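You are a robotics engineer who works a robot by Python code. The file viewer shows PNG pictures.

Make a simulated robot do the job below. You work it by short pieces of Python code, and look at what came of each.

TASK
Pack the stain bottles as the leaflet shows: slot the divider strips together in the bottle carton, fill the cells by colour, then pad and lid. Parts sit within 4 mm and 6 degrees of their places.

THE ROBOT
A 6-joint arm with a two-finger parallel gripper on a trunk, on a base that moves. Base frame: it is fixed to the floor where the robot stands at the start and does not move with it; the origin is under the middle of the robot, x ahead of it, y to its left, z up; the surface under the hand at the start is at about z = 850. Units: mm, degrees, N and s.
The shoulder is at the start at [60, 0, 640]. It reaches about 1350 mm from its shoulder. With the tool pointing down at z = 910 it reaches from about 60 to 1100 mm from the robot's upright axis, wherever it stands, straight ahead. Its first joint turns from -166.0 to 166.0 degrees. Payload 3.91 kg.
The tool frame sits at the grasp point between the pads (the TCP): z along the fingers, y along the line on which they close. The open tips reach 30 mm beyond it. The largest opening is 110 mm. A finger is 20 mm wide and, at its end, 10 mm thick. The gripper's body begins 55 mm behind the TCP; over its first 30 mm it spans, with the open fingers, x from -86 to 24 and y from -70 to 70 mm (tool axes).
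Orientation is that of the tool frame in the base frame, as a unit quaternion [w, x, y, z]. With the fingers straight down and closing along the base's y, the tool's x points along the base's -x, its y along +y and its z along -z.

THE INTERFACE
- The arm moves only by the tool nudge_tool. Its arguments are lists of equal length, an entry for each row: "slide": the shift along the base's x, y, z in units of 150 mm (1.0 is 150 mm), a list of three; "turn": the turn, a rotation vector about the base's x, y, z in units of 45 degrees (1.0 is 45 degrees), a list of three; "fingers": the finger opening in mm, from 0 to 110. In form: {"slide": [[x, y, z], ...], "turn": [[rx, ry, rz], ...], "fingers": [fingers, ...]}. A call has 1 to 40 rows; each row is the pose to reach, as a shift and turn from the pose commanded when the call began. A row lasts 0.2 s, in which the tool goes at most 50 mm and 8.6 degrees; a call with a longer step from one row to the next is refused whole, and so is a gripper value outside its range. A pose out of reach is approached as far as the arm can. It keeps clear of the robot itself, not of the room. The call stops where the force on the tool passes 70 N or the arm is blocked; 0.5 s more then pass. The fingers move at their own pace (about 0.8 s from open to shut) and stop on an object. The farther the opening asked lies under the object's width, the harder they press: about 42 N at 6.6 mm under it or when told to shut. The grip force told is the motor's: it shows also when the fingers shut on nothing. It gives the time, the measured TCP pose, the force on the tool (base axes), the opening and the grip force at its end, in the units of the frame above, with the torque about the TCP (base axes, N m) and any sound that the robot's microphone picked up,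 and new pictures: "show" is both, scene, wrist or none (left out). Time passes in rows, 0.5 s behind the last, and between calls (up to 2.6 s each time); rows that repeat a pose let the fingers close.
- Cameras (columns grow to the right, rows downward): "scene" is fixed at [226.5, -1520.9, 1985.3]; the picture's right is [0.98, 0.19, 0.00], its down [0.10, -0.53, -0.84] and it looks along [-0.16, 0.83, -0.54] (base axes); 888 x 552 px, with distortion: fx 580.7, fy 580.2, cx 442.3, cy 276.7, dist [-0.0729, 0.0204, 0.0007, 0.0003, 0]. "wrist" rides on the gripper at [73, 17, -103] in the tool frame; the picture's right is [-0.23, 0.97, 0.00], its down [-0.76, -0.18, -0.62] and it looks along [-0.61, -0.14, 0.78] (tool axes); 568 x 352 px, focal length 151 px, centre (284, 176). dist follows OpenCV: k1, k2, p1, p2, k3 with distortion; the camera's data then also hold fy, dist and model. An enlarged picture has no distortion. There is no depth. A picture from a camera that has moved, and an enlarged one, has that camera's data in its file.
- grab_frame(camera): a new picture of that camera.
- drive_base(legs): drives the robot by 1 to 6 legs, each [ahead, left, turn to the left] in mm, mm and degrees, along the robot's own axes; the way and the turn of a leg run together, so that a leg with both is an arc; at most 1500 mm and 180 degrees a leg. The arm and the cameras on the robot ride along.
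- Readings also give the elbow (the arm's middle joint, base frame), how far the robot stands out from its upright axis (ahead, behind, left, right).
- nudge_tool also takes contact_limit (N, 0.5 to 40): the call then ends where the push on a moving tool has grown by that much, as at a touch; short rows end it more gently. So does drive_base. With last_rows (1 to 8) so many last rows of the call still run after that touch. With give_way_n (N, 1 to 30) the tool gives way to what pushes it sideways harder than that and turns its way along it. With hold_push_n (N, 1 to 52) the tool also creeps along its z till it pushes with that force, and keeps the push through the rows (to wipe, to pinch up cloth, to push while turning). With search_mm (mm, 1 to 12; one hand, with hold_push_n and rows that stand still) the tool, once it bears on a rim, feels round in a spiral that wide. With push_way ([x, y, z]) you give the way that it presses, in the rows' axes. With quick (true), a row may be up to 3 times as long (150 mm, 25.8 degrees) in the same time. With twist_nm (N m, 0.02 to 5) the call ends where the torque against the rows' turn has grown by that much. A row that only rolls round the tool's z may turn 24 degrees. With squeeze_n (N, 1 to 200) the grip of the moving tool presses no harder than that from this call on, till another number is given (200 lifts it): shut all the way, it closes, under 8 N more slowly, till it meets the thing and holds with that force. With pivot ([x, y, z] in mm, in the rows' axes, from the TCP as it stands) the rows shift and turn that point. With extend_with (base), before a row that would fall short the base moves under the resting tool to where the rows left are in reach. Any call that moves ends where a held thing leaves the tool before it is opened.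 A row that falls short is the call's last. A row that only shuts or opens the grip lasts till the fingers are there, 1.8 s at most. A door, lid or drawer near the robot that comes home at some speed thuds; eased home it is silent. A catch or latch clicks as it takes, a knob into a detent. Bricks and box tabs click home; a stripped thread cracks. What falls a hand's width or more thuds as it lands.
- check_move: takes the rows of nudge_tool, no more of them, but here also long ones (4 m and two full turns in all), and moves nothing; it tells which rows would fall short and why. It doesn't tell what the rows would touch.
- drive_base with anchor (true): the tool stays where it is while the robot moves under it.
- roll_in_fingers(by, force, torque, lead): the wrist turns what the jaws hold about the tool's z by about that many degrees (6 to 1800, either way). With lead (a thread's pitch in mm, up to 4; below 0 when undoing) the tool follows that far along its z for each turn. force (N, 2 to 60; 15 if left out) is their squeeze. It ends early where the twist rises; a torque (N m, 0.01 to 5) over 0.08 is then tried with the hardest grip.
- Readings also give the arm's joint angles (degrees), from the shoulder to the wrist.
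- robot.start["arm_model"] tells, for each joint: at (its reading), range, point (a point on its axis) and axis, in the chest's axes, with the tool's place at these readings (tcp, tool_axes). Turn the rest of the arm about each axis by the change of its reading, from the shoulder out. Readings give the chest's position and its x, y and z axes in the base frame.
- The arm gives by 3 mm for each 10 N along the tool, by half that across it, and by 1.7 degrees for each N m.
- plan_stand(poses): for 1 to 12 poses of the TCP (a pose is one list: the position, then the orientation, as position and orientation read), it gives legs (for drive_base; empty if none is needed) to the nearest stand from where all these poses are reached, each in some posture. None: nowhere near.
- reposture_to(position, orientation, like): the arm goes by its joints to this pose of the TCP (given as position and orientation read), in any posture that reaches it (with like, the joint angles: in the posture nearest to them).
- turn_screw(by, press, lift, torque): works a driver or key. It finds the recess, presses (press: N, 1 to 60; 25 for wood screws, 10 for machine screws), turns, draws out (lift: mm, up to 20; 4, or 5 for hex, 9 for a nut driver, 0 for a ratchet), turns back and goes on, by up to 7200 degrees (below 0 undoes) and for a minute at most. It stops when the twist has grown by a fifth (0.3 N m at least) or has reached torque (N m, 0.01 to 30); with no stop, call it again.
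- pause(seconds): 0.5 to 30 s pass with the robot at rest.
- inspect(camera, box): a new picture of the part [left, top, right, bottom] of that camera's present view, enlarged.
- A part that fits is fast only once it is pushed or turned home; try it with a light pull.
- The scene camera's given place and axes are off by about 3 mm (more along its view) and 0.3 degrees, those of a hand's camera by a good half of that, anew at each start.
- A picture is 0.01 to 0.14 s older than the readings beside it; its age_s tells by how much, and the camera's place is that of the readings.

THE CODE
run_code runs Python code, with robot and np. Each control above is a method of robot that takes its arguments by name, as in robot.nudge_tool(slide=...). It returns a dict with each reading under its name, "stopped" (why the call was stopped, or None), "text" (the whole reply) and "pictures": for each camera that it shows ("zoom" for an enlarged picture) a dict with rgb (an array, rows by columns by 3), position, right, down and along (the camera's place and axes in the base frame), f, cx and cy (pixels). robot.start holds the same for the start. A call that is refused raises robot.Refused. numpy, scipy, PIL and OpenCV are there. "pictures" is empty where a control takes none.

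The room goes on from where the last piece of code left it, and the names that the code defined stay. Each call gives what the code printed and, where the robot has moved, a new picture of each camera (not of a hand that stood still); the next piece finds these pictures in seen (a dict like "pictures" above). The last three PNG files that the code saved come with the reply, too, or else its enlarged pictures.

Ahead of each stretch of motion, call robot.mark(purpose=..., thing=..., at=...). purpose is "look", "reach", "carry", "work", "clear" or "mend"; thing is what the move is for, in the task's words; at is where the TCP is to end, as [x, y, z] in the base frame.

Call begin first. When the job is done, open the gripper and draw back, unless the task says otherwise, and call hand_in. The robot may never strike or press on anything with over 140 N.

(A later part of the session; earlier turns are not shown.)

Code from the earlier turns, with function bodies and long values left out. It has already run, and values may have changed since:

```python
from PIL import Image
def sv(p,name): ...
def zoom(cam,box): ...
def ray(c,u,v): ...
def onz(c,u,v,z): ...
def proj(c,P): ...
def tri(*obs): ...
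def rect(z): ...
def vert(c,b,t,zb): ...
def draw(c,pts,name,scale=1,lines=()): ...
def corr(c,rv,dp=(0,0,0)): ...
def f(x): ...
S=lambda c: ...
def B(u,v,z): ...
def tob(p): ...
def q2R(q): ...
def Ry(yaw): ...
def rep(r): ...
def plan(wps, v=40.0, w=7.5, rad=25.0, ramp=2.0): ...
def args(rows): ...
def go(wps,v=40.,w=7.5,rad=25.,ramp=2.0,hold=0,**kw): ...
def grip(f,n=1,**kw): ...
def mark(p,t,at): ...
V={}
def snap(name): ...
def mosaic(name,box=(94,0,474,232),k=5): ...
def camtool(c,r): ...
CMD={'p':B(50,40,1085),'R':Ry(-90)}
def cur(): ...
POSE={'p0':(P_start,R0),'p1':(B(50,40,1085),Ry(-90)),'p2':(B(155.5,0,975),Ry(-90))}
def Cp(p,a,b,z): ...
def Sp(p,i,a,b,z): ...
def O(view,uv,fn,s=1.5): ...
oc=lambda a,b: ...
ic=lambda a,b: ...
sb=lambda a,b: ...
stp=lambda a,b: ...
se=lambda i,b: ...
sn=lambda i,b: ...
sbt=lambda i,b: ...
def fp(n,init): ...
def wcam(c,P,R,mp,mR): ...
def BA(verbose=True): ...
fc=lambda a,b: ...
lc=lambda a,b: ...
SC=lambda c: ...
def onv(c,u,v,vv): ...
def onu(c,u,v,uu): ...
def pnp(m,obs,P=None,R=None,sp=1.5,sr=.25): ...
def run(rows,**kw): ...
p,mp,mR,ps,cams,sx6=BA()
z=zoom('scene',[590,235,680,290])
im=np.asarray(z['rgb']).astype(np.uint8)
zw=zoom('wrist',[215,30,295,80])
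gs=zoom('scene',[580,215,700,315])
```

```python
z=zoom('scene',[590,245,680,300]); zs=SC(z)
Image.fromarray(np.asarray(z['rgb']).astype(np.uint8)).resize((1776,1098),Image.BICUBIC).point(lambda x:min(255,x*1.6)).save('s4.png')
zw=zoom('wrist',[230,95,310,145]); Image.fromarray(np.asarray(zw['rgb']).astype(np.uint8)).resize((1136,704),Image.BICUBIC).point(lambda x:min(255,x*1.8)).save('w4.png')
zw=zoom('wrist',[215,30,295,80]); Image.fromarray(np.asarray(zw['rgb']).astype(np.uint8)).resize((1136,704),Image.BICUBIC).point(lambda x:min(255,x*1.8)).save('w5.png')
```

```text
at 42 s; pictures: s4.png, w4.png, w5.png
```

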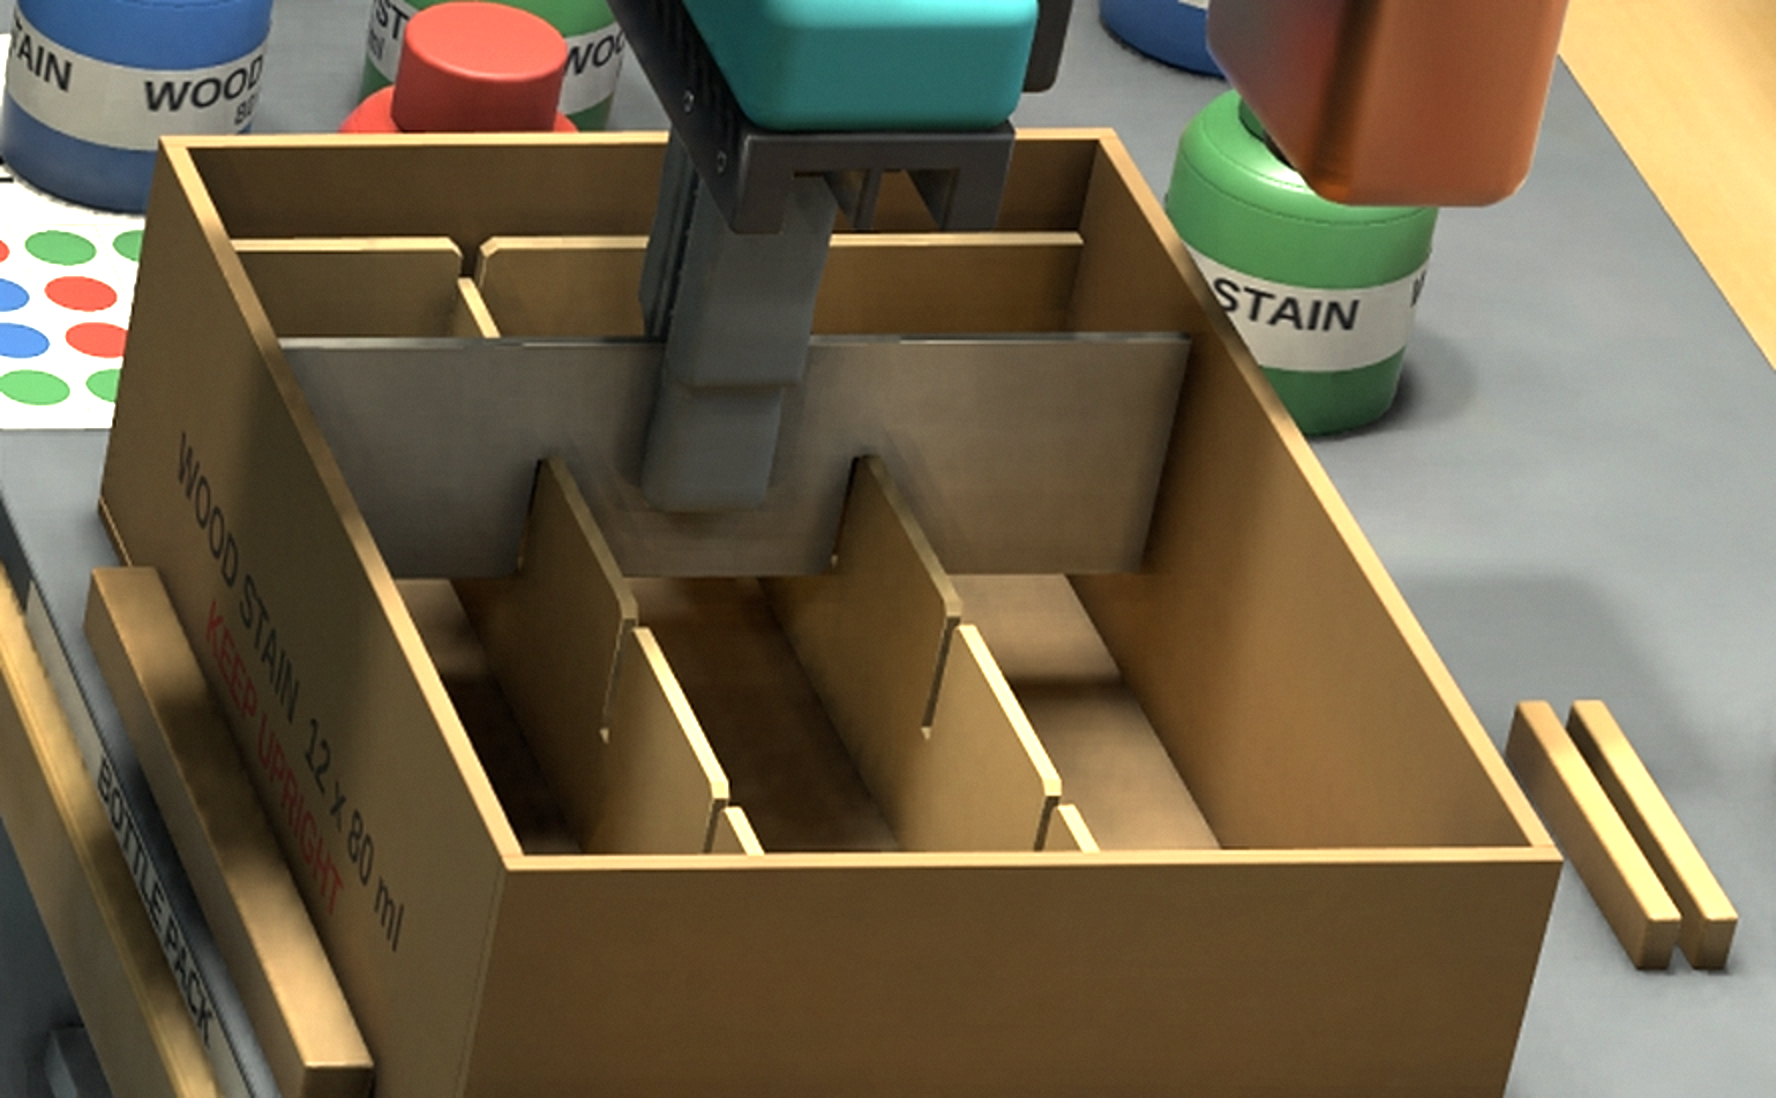

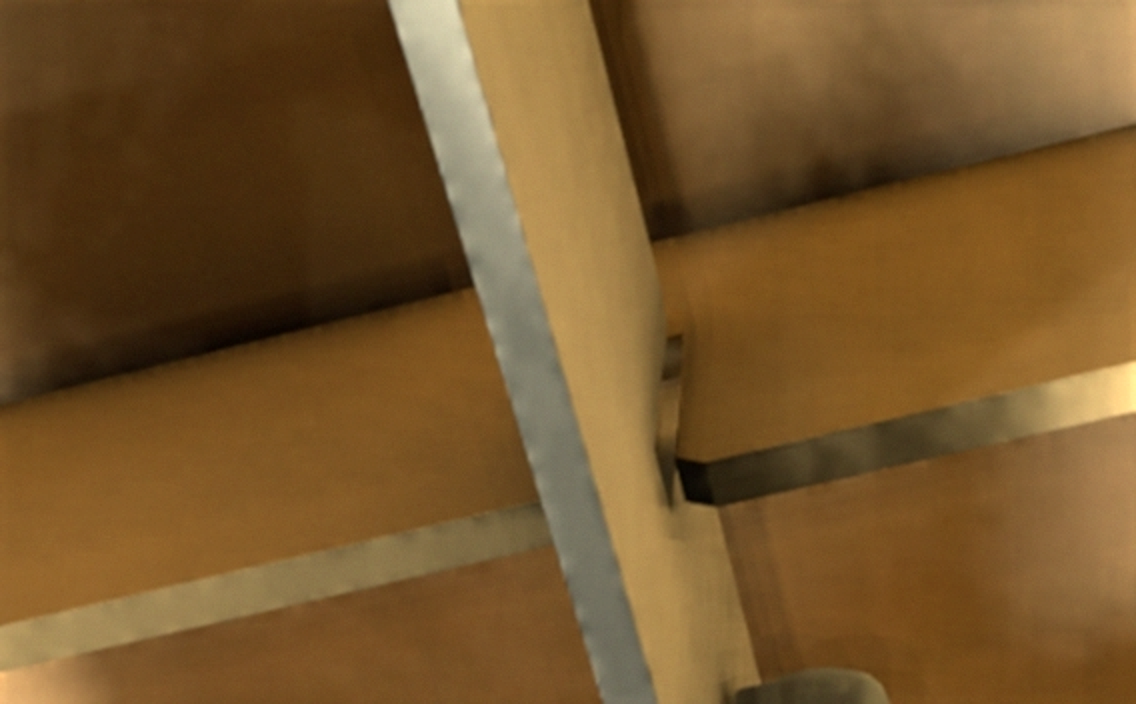

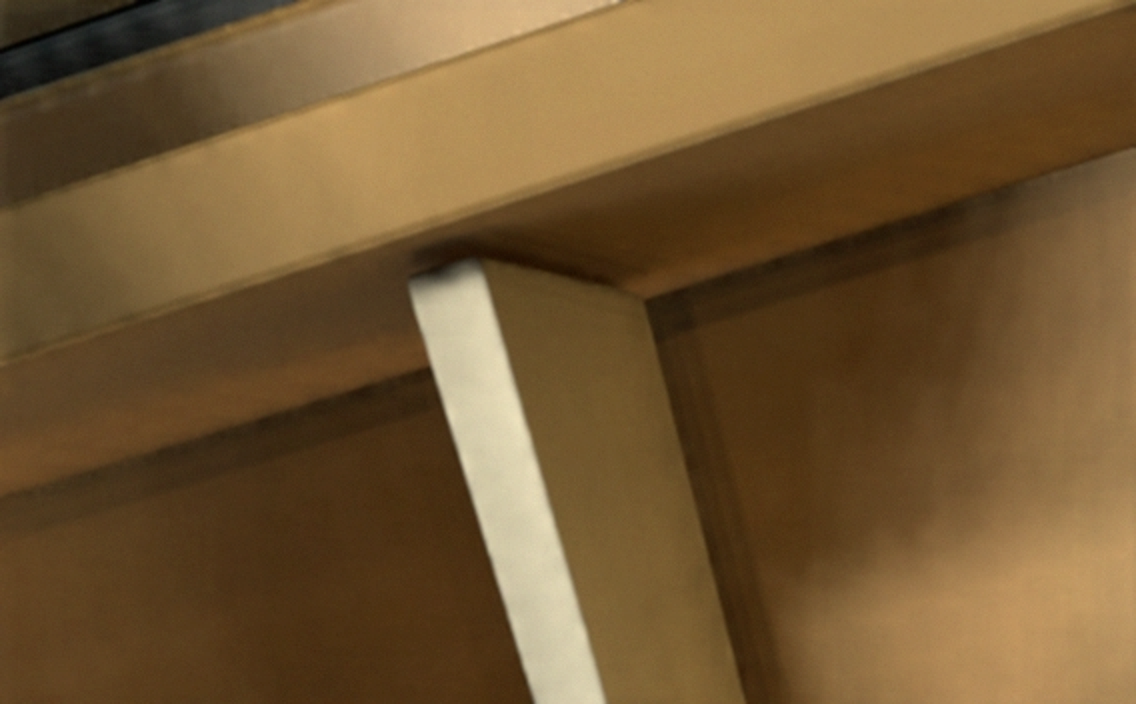

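```python
r=go([(B(0.2,58.3,936),None,0),(B(0.2,58.3,912.5),None,0)],v=4,rad=1,ramp=2,contact_limit=6)
gs=zoom('scene',[580,215,700,315]); sv(gs,'s3.png')
```

```text
t 44.2 uvz [ -1.76  56.08 916.2 ] ypr [-0.02  0.1   0.13] F [-0.6  1.   0.3] M [-0.01  0.   -0.03] gap 2.3 grip 41.7 stop None []
   cmd [  0.2  58.3 912.5]
at 44 s; pictures: scene, wrist, s3.png
```

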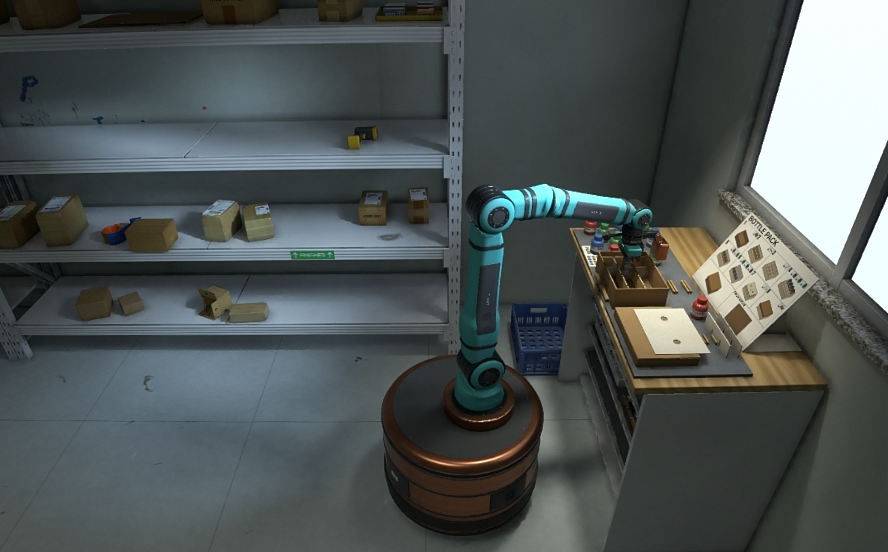

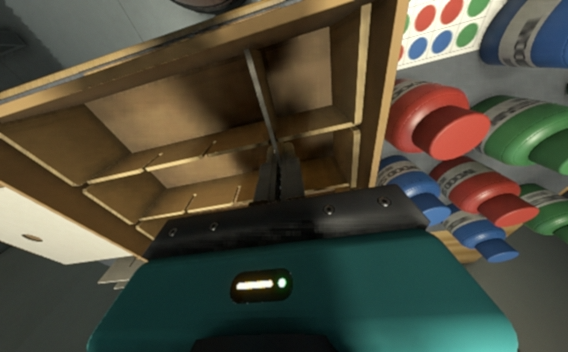

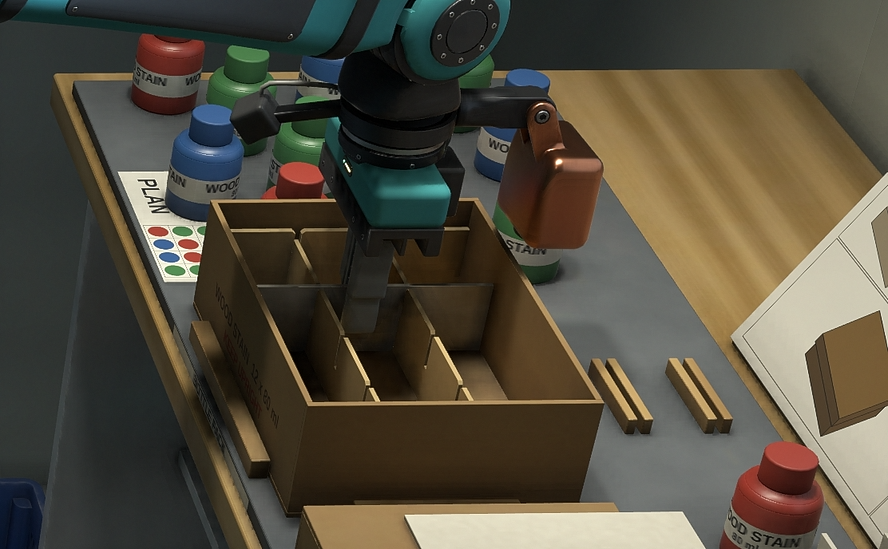

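```python
CMD['p']=B(0.1,57.5,914.2)
mark('clear','first cross divider strip',B(0.1,57.5,990))
r=grip(18)
mark('reach','second cross divider strip',B(193.2,-290.2,910))
r=go([(B(0.1,57.5,1005),Ry(0),18),(B(193.2,-290.2,1005),Ry(-90),18),(B(193.2,-290.2,910),None,18)],rad=28,v=42)
r=grip(0)
mark('carry','second cross divider strip',B(2,1,914))
r=go([(B(193.2,-290.2,1020),None,0),(B(2,1,1020),Ry(0),0),(B(2,1,996),None,0)],rad=25,v=42)
m=mosaic('m8',(110,0,430,216),4.5); POSE['p8']=(CMD['p'].copy(),CMD['R'])
z=zoom('scene',[590,245,680,300]); zs=SC(z)
Image.fromarray(np.asarray(z['rgb']).astype(np.uint8)).resize((1776,1098),Image.BICUBIC).point(lambda x:min(255,x*1.4)).save('s4.png')
```

```text
t 44.8 uvz [ -1.79  56.9  915.4 ] ypr [-0.02  0.22  0.14] F [-0.4  0.1 -0.1] M [-0.02 -0.01  0.04] gap 18.2 grip 0.1 stop None []
   cmd [  0.1  57.5 914.2]
t 49.5 uvz [ 191.41 -290.59  911.6 ] ypr [-89.89   0.07   0.09] F [ 0.1 -1.   0.6] M [0.02 0.02 0.02] gap 18.2 grip 0.0 stop None []
   cmd [ 193.2 -290.2  910. ]
t 50.1 uvz [ 192.17 -289.83  912.5 ] ypr [-89.89   0.16   0.02] F [-0.1 -1.2  1.7] M [0.   0.02 0.  ] gap 2.0 grip 42.3 stop None []
   cmd [ 193.2 -290.2  910. ]
t 54.6 uvz [  0.91   2.47 998.  ] ypr [-0.14 -0.1  -0.13] F [-0.3  0.2  0.4] M [-0.   -0.01  0.  ] gap 2.0 grip 42.7 stop None []
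   cmd [  2.   1. 996.]
at 55 s; pictures: scene, wrist, m8.png, s4.png
```

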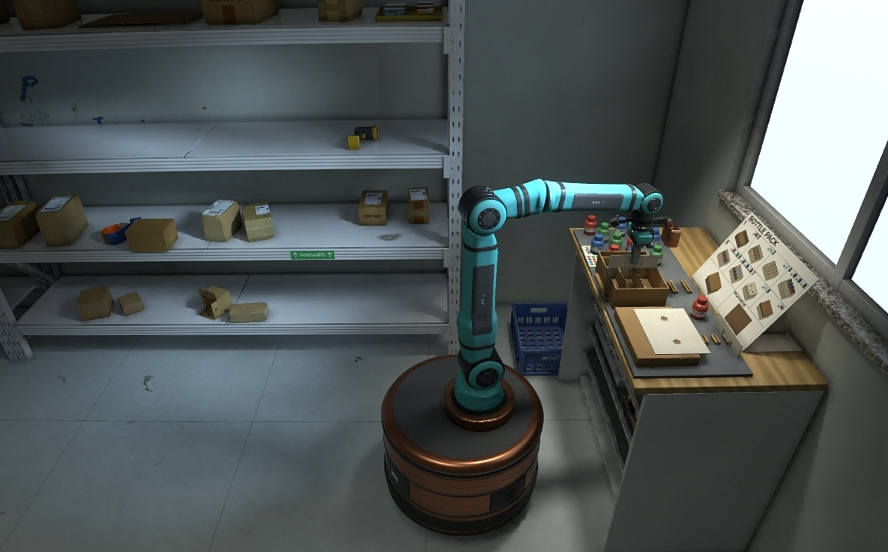

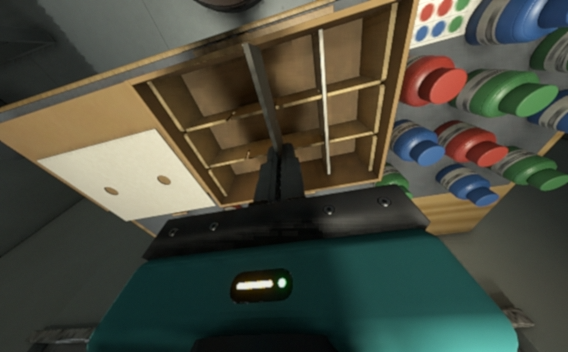

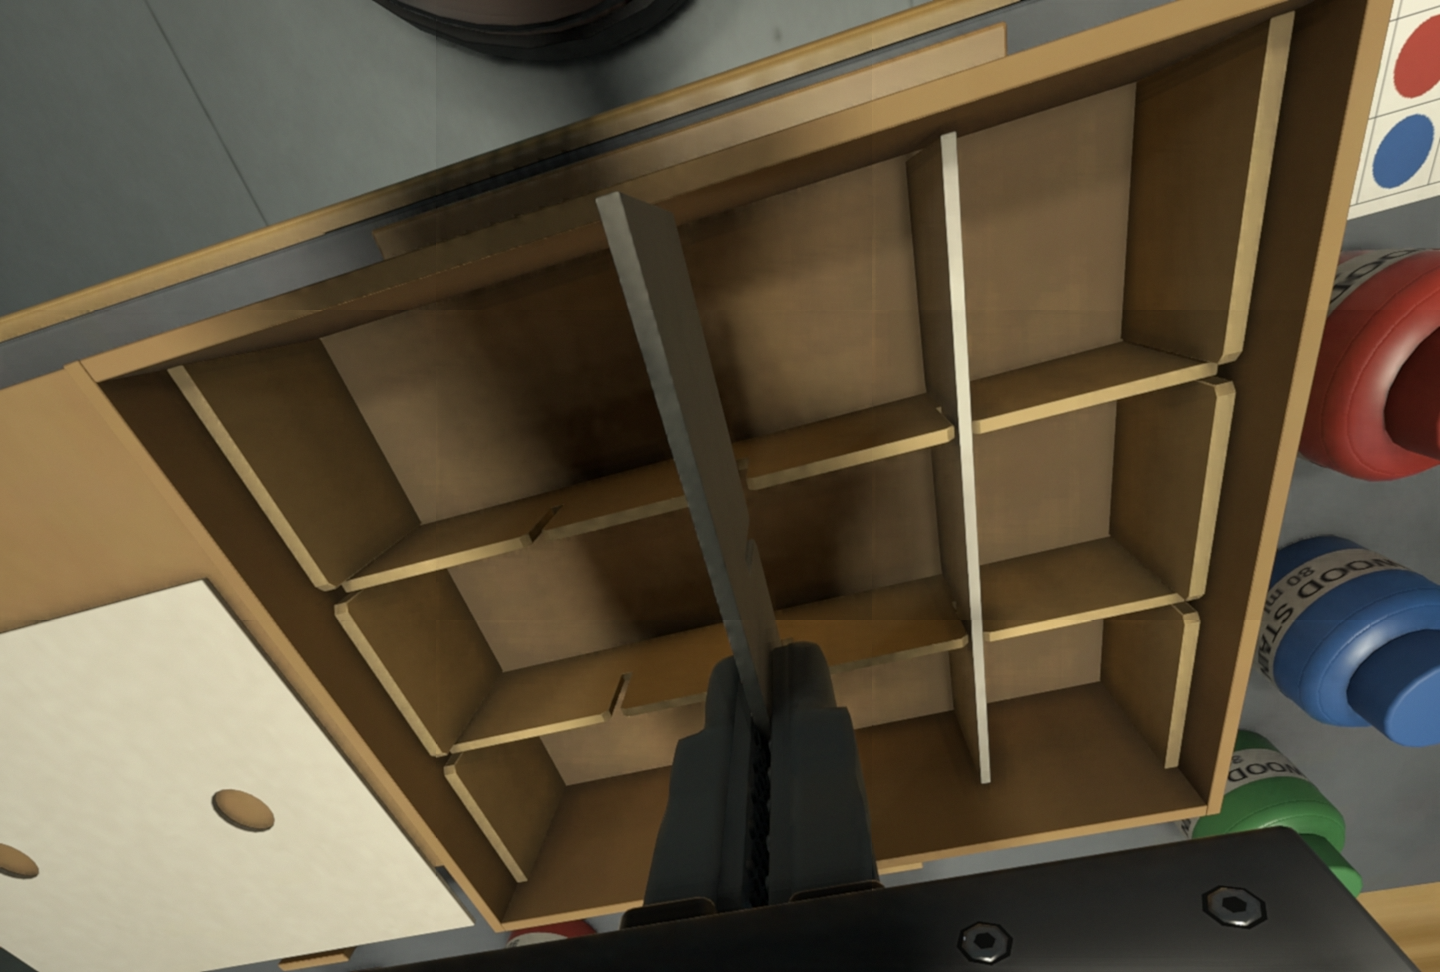

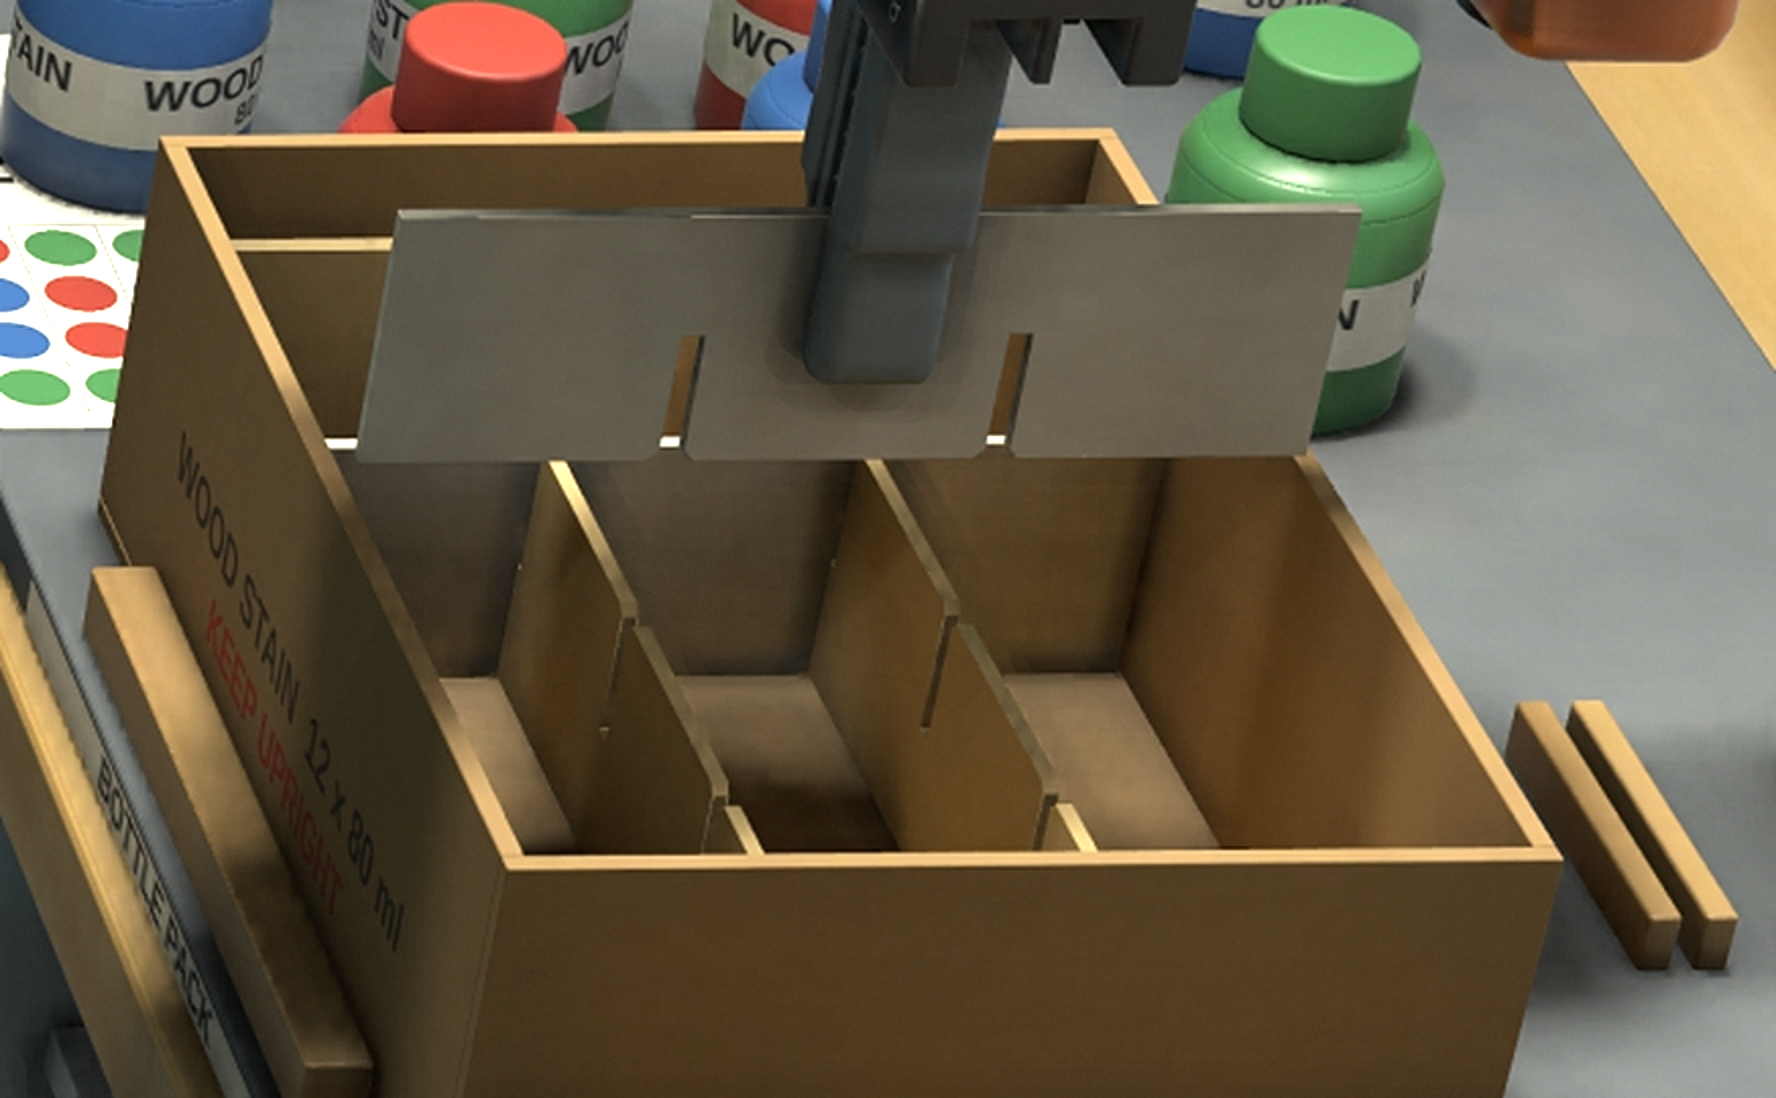

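```python
ob=[((64,366),oc(-1,-1)),((99,381),ic(-1,-1)),((500,932),oc(1,-1)),((506,921),ic(1,-1)),((1221,814),oc(1,1)),((1207,807),ic(1,1)),((1136,83),fc(-1,1)),((320,338),fc(-1,-1)),((567,785),fc(1,-1)),((1100,682),fc(1,1)),((1271,18),lc(-1,1)),((182,366),lc(-1,-1)),((1165,768),lc(1,1)),((526,879),lc(1,-1))]
c8,x8=pnp(V['m8'],[(uv,fn(p)) for uv,fn in ob])
zt=CMD['p'][2]+x8[2]-910+p['z0']+p['sH']
for uv in [(596,200),(618,193)]: print('top',uv,tob(onz(c8,*uv,zt)).round(2))
print('bot',tob(onz(c8,672,216,zt-48.4)).round(2),tob(onz(c8,779,645,zt-48.4)).round(2))
ztop=p['z0']+p['fl']+48.2
for uv in [(948,133),(985,782)]: print('placed',tob(onz(c8,*uv,ztop)).round(2))
for uv in [(522,543),(546,535),(754,481),(601,718),(628,712)]: print('notch edges',tob(onz(c8,*uv,ztop)).round(2))
for uv in [(356,461),(1307,454)]: print('scene',tob(onv(zs,uv[0]/2-.25,uv[1]/2-.25,0.5)).round(2))
for uv in [(186,147),(522,856),(1098,140),(1532,847)]: print('rim',tob(onz(zs,uv[0]/2-.25,uv[1]/2-.25,p['z0']+p['cH'])).round(2))
```

```text
dev uvz [0.83 2.2  0.62] rot [-0.2  -0.15 -0.28] res [ 1.5 -0.9 -0.2  1.4 -2.8  0.3 -3.9  2.4 -2.4 -1.2 -0.2 -1.6  3.  -1.6 -1.4  0.9 -1.   1.8  1.   0.1  0.   0.6  1.5 -1.6 -0.3  0.   2.4  1.1]
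top (596, 200) [-78.92   2.4  995.4 ]
top (618, 193) [-78.91   5.04 995.4 ]
bot [-78.47   4.85 947.  ] [  2.45   4.13 947.  ]
placed [-79.92  57.69 912.79]
placed [ 84.92  57.03 912.79]
notch edges [-25.98 -60.14 912.79]
notch edges [-26.45 -52.95 912.79]
notch edges [-26.82   4.46 912.79]
notch edges [ 30.57 -61.09 912.79]
notch edges [ 30.44 -51.89 912.79]
scene [-81.16   0.5  945.18]
scene [ 84.88   0.5  945.58]
rim [-82.7  116.51 940.58]
rim [ -81.9  -115.78  940.58]
rim [ 85.01 117.34 940.58]
rim [  86.29 -114.76  940.58]
at 55 s; pictures: none, as the robot has not moved
```

```python
r=go([(B(1.0,0.0,994),None,0),(B(1.0,0.0,942),None,0)],v=5,rad=1,ramp=2,contact_limit=4)
if r['stopped'] is None:
    q=tob(r['position']); dv=np.clip((2.47-2.3)-q[1],-1.5,1.5); du=np.clip((0.91-1.2)-q[0],-1,1); print(du,dv)
    uu,vv=1.0+0.7*du,0.7*dv
    r=go([(B(uu,vv,939),None,0),(B(uu,vv,913),None,0)],v=4,rad=1,ramp=1,contact_limit=7)
gs=zoom('scene',[580,215,700,315]); sv(gs,'s3.png')
```

```text
t 57.6 uvz [ -0.1    0.02 943.2 ] ypr [-0.14  0.01 -0.11] F [-0.8  0.5  0.2] M [ 0.01 -0.01  0.01] gap 2.0 grip 41.9 stop None []
   cmd [  1.   0. 942.]
-0.19200752953789468 0.15006320655827612
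t 59.8 uvz [  0.21  -0.96 917.2 ] ypr [-0.14  0.24 -0.09] F [ 4.1 -1.1  4. ] M [-0.02  0.25  0.02] gap 2.0 grip 42.3 stop None []
   cmd [  0.87   0.11 913.  ]
at 60 s; pictures: scene, wrist, s3.png
```

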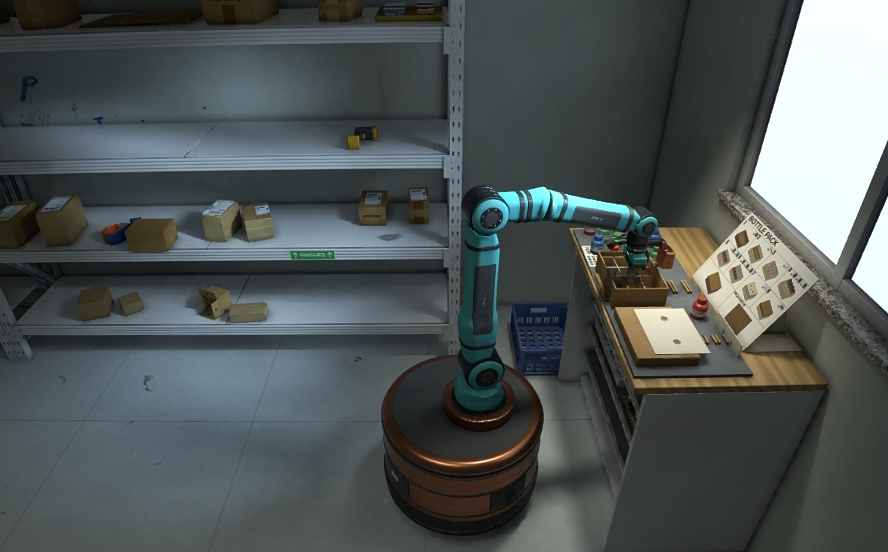

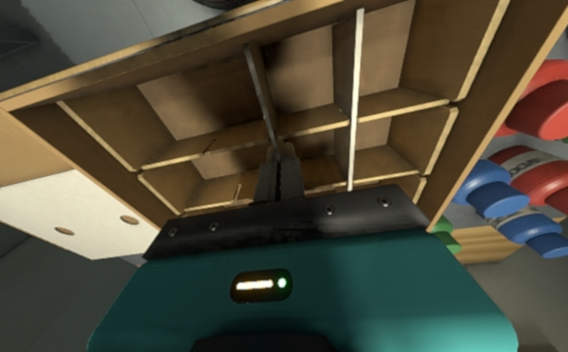

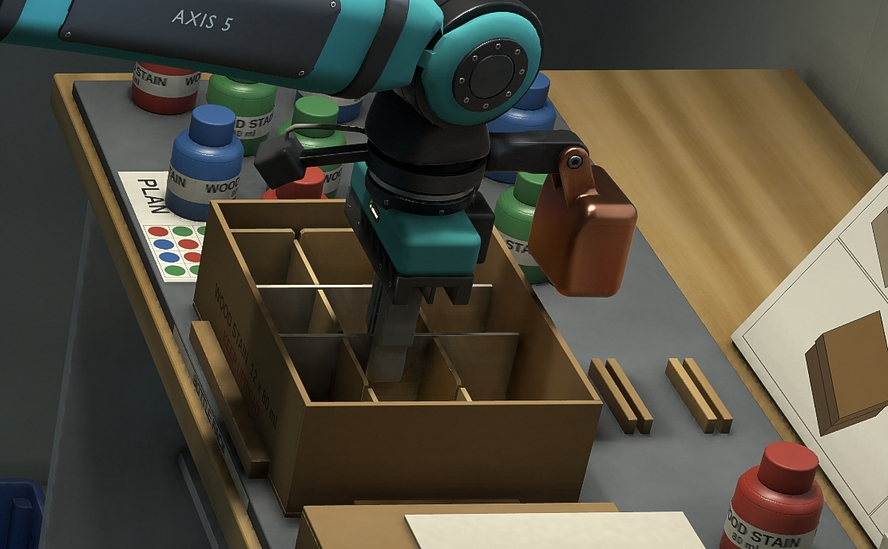

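```python
mark('clear','second cross divider strip',B(0.9,0.1,990))
r=grip(18)
mark('reach','third cross divider strip',B(229,-290.2,910))
r=go([(B(0.9,0.1,1005),Ry(0),18),(B(229,-290.2,1005),Ry(-90),18),(B(229,-290.2,910),None,18)],rad=28,v=42)
r=grip(0)
mark('carry','third cross divider strip',B(0.5,-56.5,914))
r=go([(B(229,-290.2,1020),None,0),(B(0.5,-56.5,1020),Ry(0),0),(B(0.5,-56.5,996),None,0)],rad=25,v=42,hold=1)
m=mosaic('m9',(150,0,470,216),4.5); POSE['p9']=(CMD['p'].copy(),CMD['R'])
z=zoom('scene',[590,245,680,300]); zs=SC(z)
Image.fromarray(np.asarray(z['rgb']).astype(np.uint8)).resize((1776,1098),Image.BICUBIC).point(lambda x:min(255,x*1.4)).save('s4.png')
```

```text
t 60.7 uvz [  0.17  -1.16 916.9 ] ypr [ 0.21  0.37 -0.19] F [ 0.4 -0.3  0.4] M [0.03 0.03 0.  ] gap 18.2 grip 0.1 stop None []
   cmd [  0.87   0.11 913.  ]
t 65.4 uvz [ 225.65 -291.85  911.  ] ypr [-89.89   0.07   0.09] F [-0.3  0.5  0.6] M [ 0.04 -0.03 -0.02] gap 18.2 grip 0.0 stop None []
   cmd [ 229.  -290.2  910. ]
t 66.0 uvz [ 226.57 -290.81  913.2 ] ypr [-89.89  -0.02   0.16] F [ 2.3 -0.4 -0.4] M [-0.01 -0.1  -0.01] gap 2.4 grip 42.1 stop None []
   cmd [ 229.  -290.2  910. ]
t 70.0 uvz [ -1.46 -55.83 999.9 ] ypr [0.09 0.09 0.24] F [-0.7 -0.1  0.2] M [ 0.01 -0.01 -0.02] gap 2.3 grip 42.1 stop None []
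   cmd [  0.5 -56.5 996. ]
at 70 s; pictures: scene, wrist, m9.png, s4.png
```

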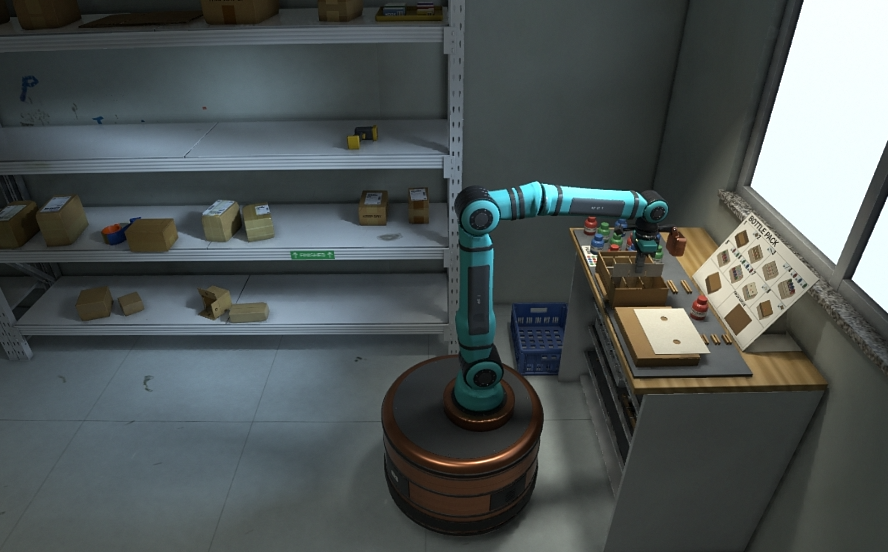

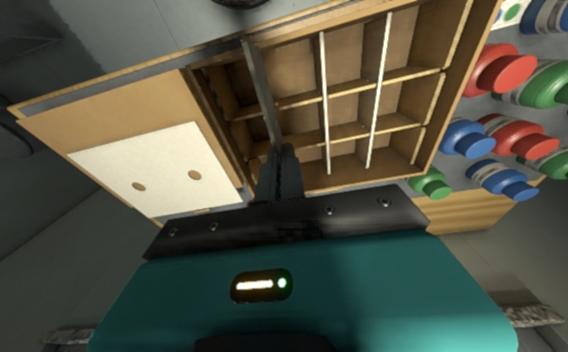

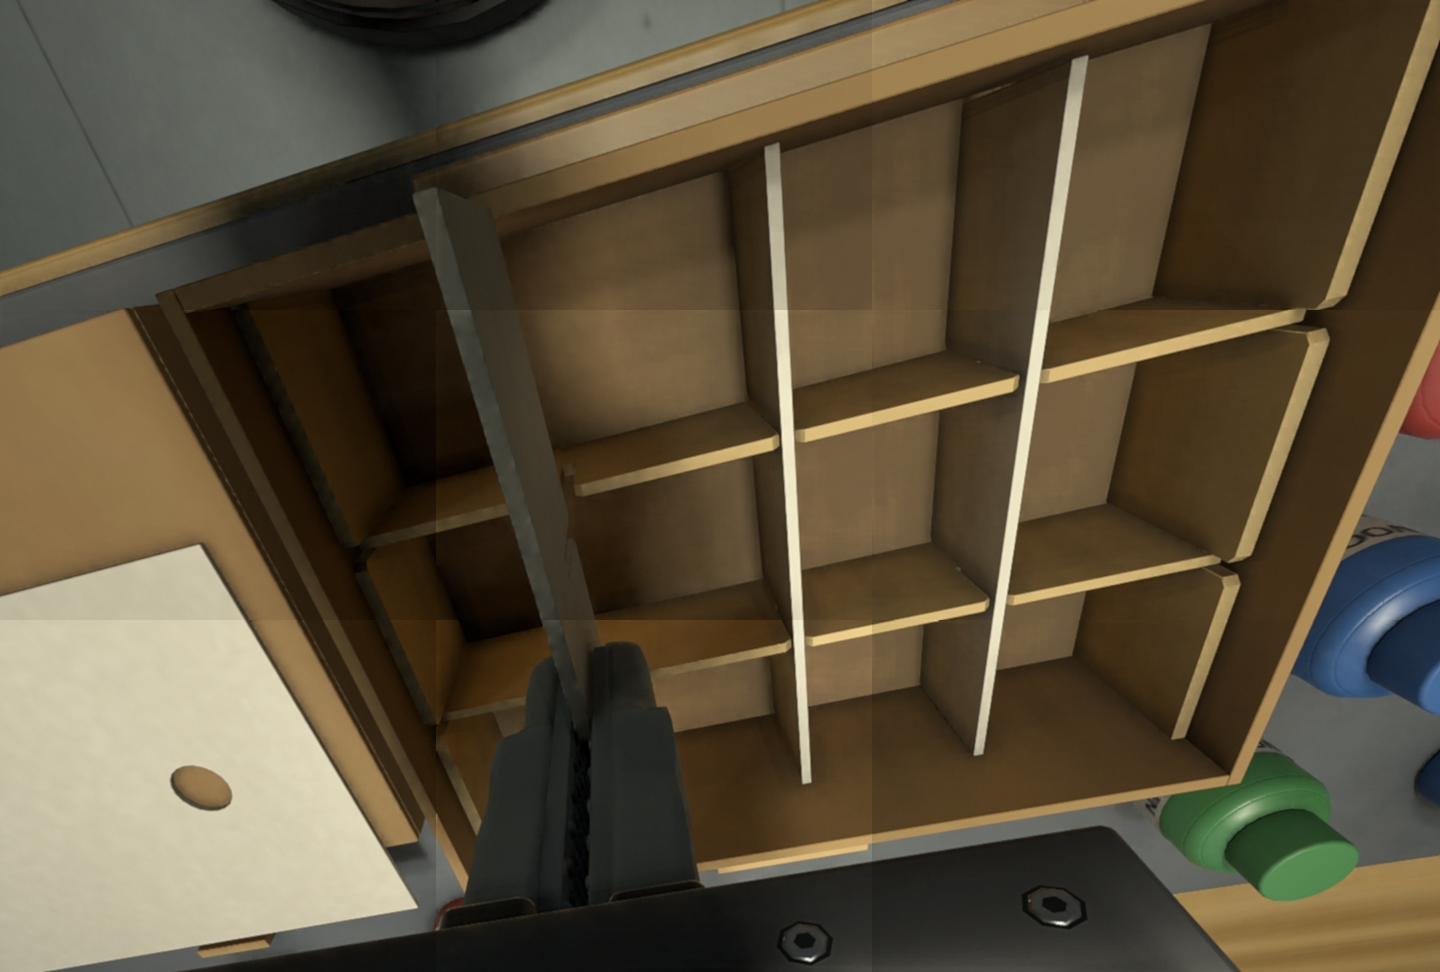

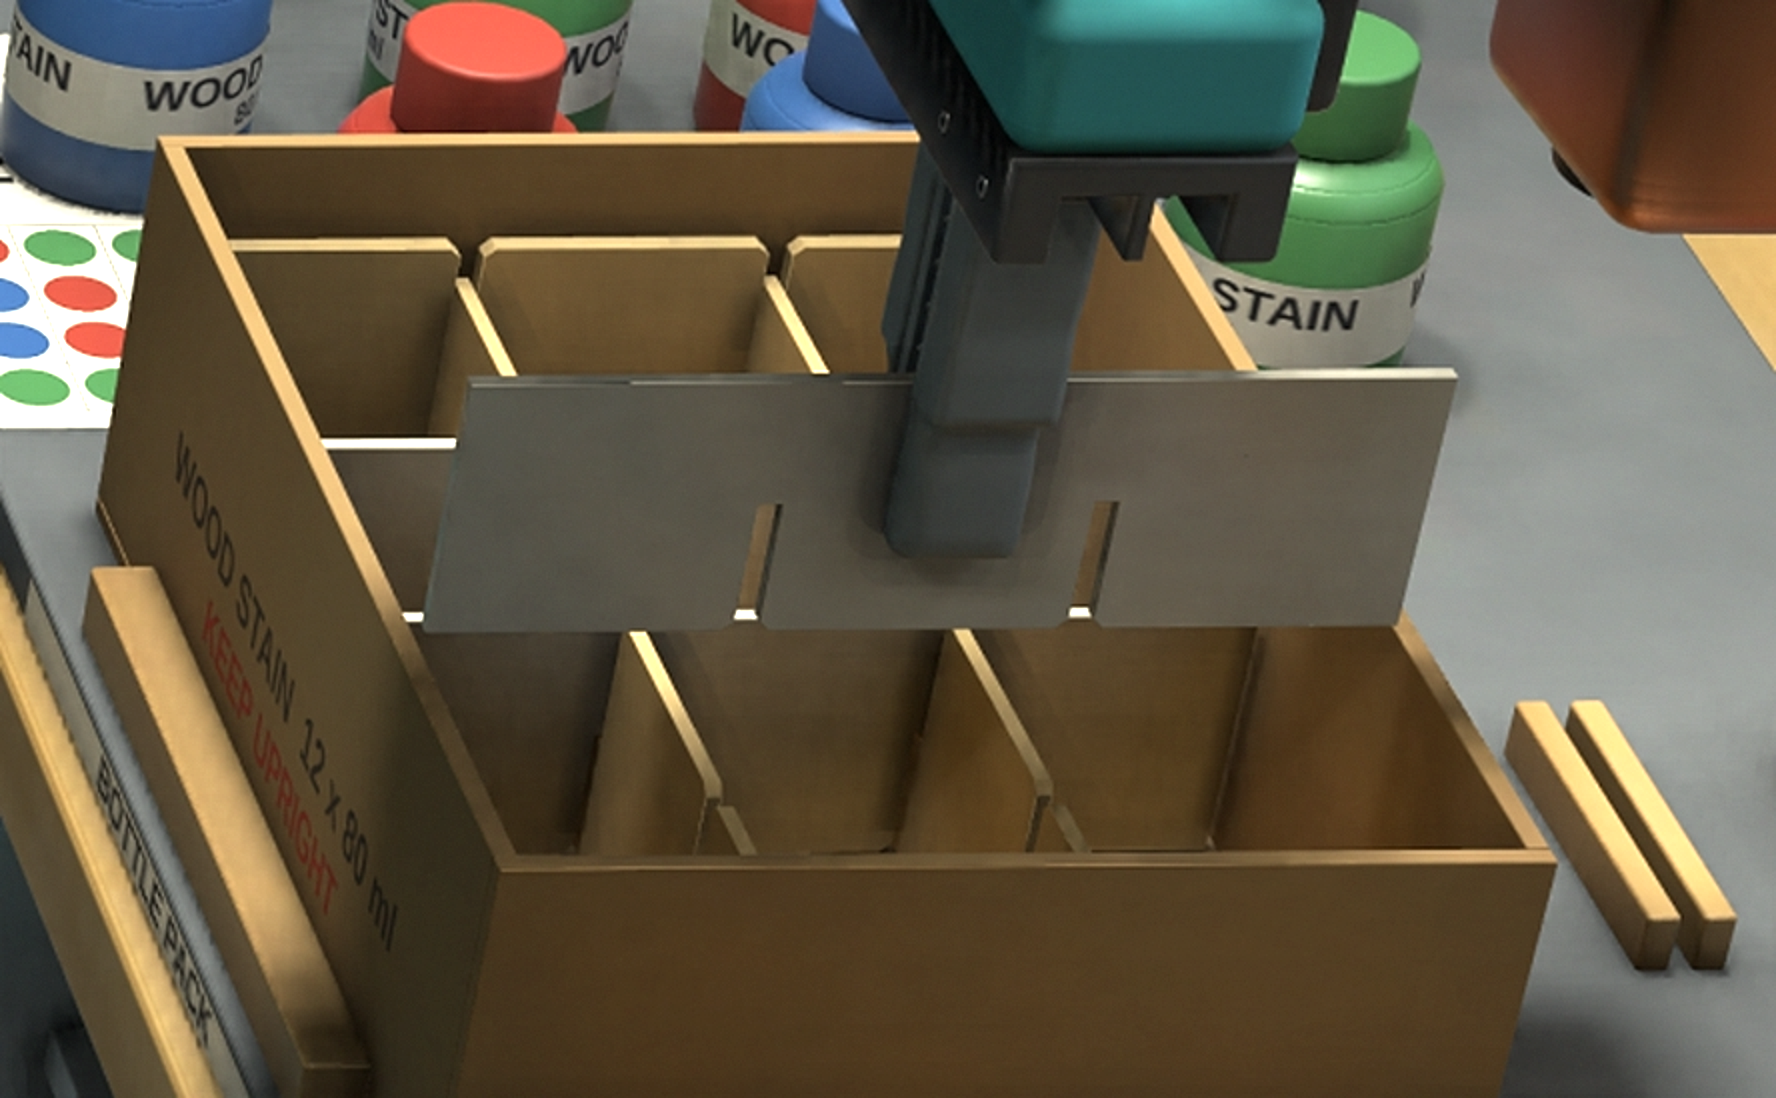

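```python
rim=[tob(onz(zs,uv[0]/2-.25,uv[1]/2-.25,p['z0']+p['cH'])) for uv in [(184,148),(514,856),(1525,849)]]; print(np.round(rim,2))
ob=[((158,294),oc(-1,-1)),((186,311),ic(-1,-1)),((1242,783),oc(1,1)),((1228,774),ic(1,1)),((1211,26),fc(-1,1)),((332,291),fc(-1,-1)),((1073,657),fc(1,1)),((1171,739),lc(1,1)),((245,306),lc(-1,-1))]
c9,x9=pnp(V['m9'],[(uv,fn(p)) for uv,fn in ob])
zt=CMD['p'][2]+x9[2]-910+p['z0']+p['sH']-0.5
for uv in [(413,193),(436,187)]: print('top',uv,tob(onz(c9,*uv,zt)).round(2))
print('bot',tob(onz(c9,491,210,zt-48.4)).round(2),tob(onz(c9,599,645,zt-48.4)).round(2))
for uv in [(772,145),(806,782),(1079,57),(979,754)]: print('placed',tob(onz(c9,*uv,ztop)).round(2))
for uv in [(583,489),(772,442),(803,436)]: print('notch edges',tob(onz(c9,*uv,ztop)).round(2))
for uv in [(424,632),(1398,624)]: print('scene',tob(onv(zs,uv[0]/2-.25,uv[1]/2-.25,-56.5)).round(2))
```

```text
[[ -83.15  116.15  940.58]
 [ -83.22 -115.77  940.58]
 [  84.93 -115.35  940.58]]
dev uvz [0.23 1.54 1.87] rot [0.2  0.15 0.01] res [-1.4 -0.3  1.7  1.9 -2.3 -0.2  1.5  0.9  0.  -1.2 -2.9  1.1  0.3  0.7 -0.2  0.3  2.4 -3.7]
top (413, 193) [-81.74 -56.43 996.16]
top (436, 187) [-81.64 -53.7  996.16]
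bot [-81.67 -53.38 947.76] [  0.33 -53.75 947.76]
placed [-80.94   0.76 912.79]
placed [ 83.18   0.43 912.79]
placed [-80.2   58.32 912.79]
placed [ 84.49  57.58 912.79]
notch edges [-26.65 -51.61 912.79]
notch edges [-26.75  -3.2  912.79]
notch edges [-26.38   4.39 912.79]
scene [-84.02 -56.5  946.52]
scene [ 81.78 -56.5  947.08]
at 70 s; pictures: none, as the robot has not moved
```

```python
r=go([(B(2.2,-56.6,994.5),None,0),(B(2.2,-56.6,942),None,0)],v=5,rad=1,ramp=2,contact_limit=4)
if r['stopped'] is None:
    q=tob(r['position']); dv=np.clip((-55.83-0.7)-q[1],-1.5,1.5); du=np.clip((-1.46+1.7)-q[0],-1,1); print(du,dv)
    uu,vv=2.2+0.5*du,-56.6+0.6*dv
    r=go([(B(uu,vv,939),None,0),(B(uu,vv,913.5),None,0)],v=4,rad=1,ramp=1,contact_limit=7)
gs=zoom('scene',[580,215,700,315]); sv(gs,'s3.png')
```

```text
t 73.0 uvz [  1.69 -57.9  943.3 ] ypr [-0.02  0.1   0.13] F [-0.3  0.7 -0.6] M [ 0.03 -0.02 -0.01] gap 2.3 grip 41.9 stop None []
   cmd [  2.2 -56.6 942. ]
-1.0 1.3694100749218094
t 74.5 uvz [ -0.26 -54.95 938.7 ] ypr [ 0.09 -0.01  0.11] F [ 0.5 -0.6  0.4] M [-0.05 -0.04  0.02] gap 2.3 grip 41.8 stop stopped in row 5: the force on the tool changed by as much as was asked; the commanded pose now lies on the row's line, as far along as the tool got []
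   cmd [  1.72 -55.81 937.04]
at 74 s; pictures: scene, wrist, s3.png
```

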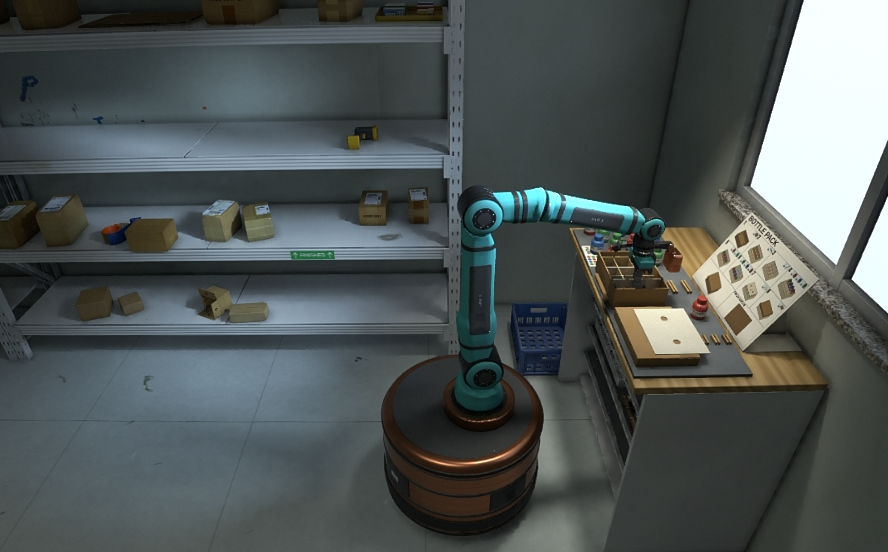

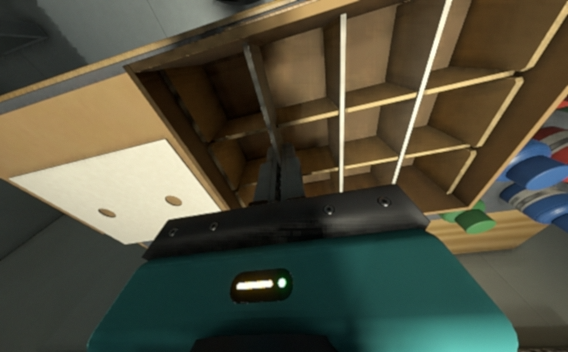

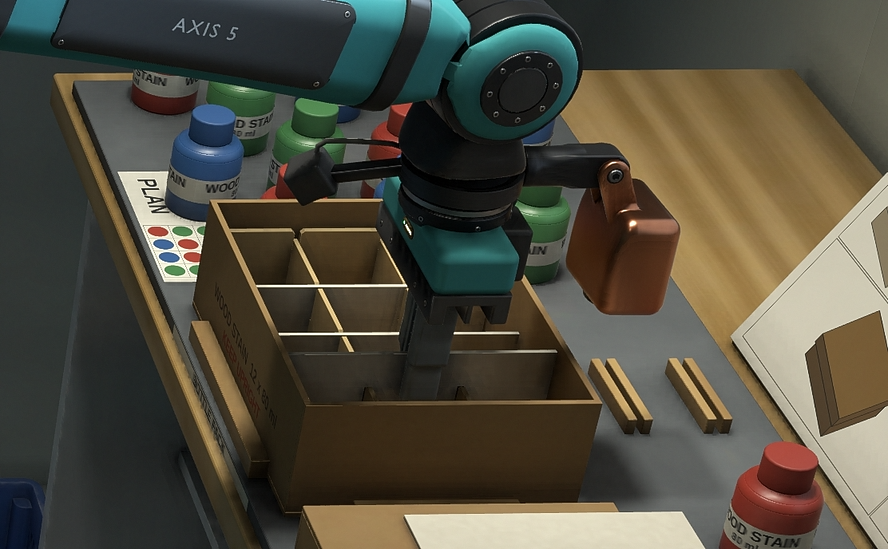

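```python
zw=zoom('wrist',[230,95,310,145]); Image.fromarray(np.asarray(zw['rgb']).astype(np.uint8)).resize((1136,704),Image.BICUBIC).point(lambda x:min(255,x*2.5)).save('w4.png')
z=zoom('scene',[600,265,680,315]); zs=SC(z)
Image.fromarray(np.asarray(z['rgb']).astype(np.uint8)).resize((1776,1098),Image.BICUBIC).point(lambda x:min(255,x*1.8)).save('s4.png')
```

```text
at 74 s; pictures: w4.png, s4.png
```

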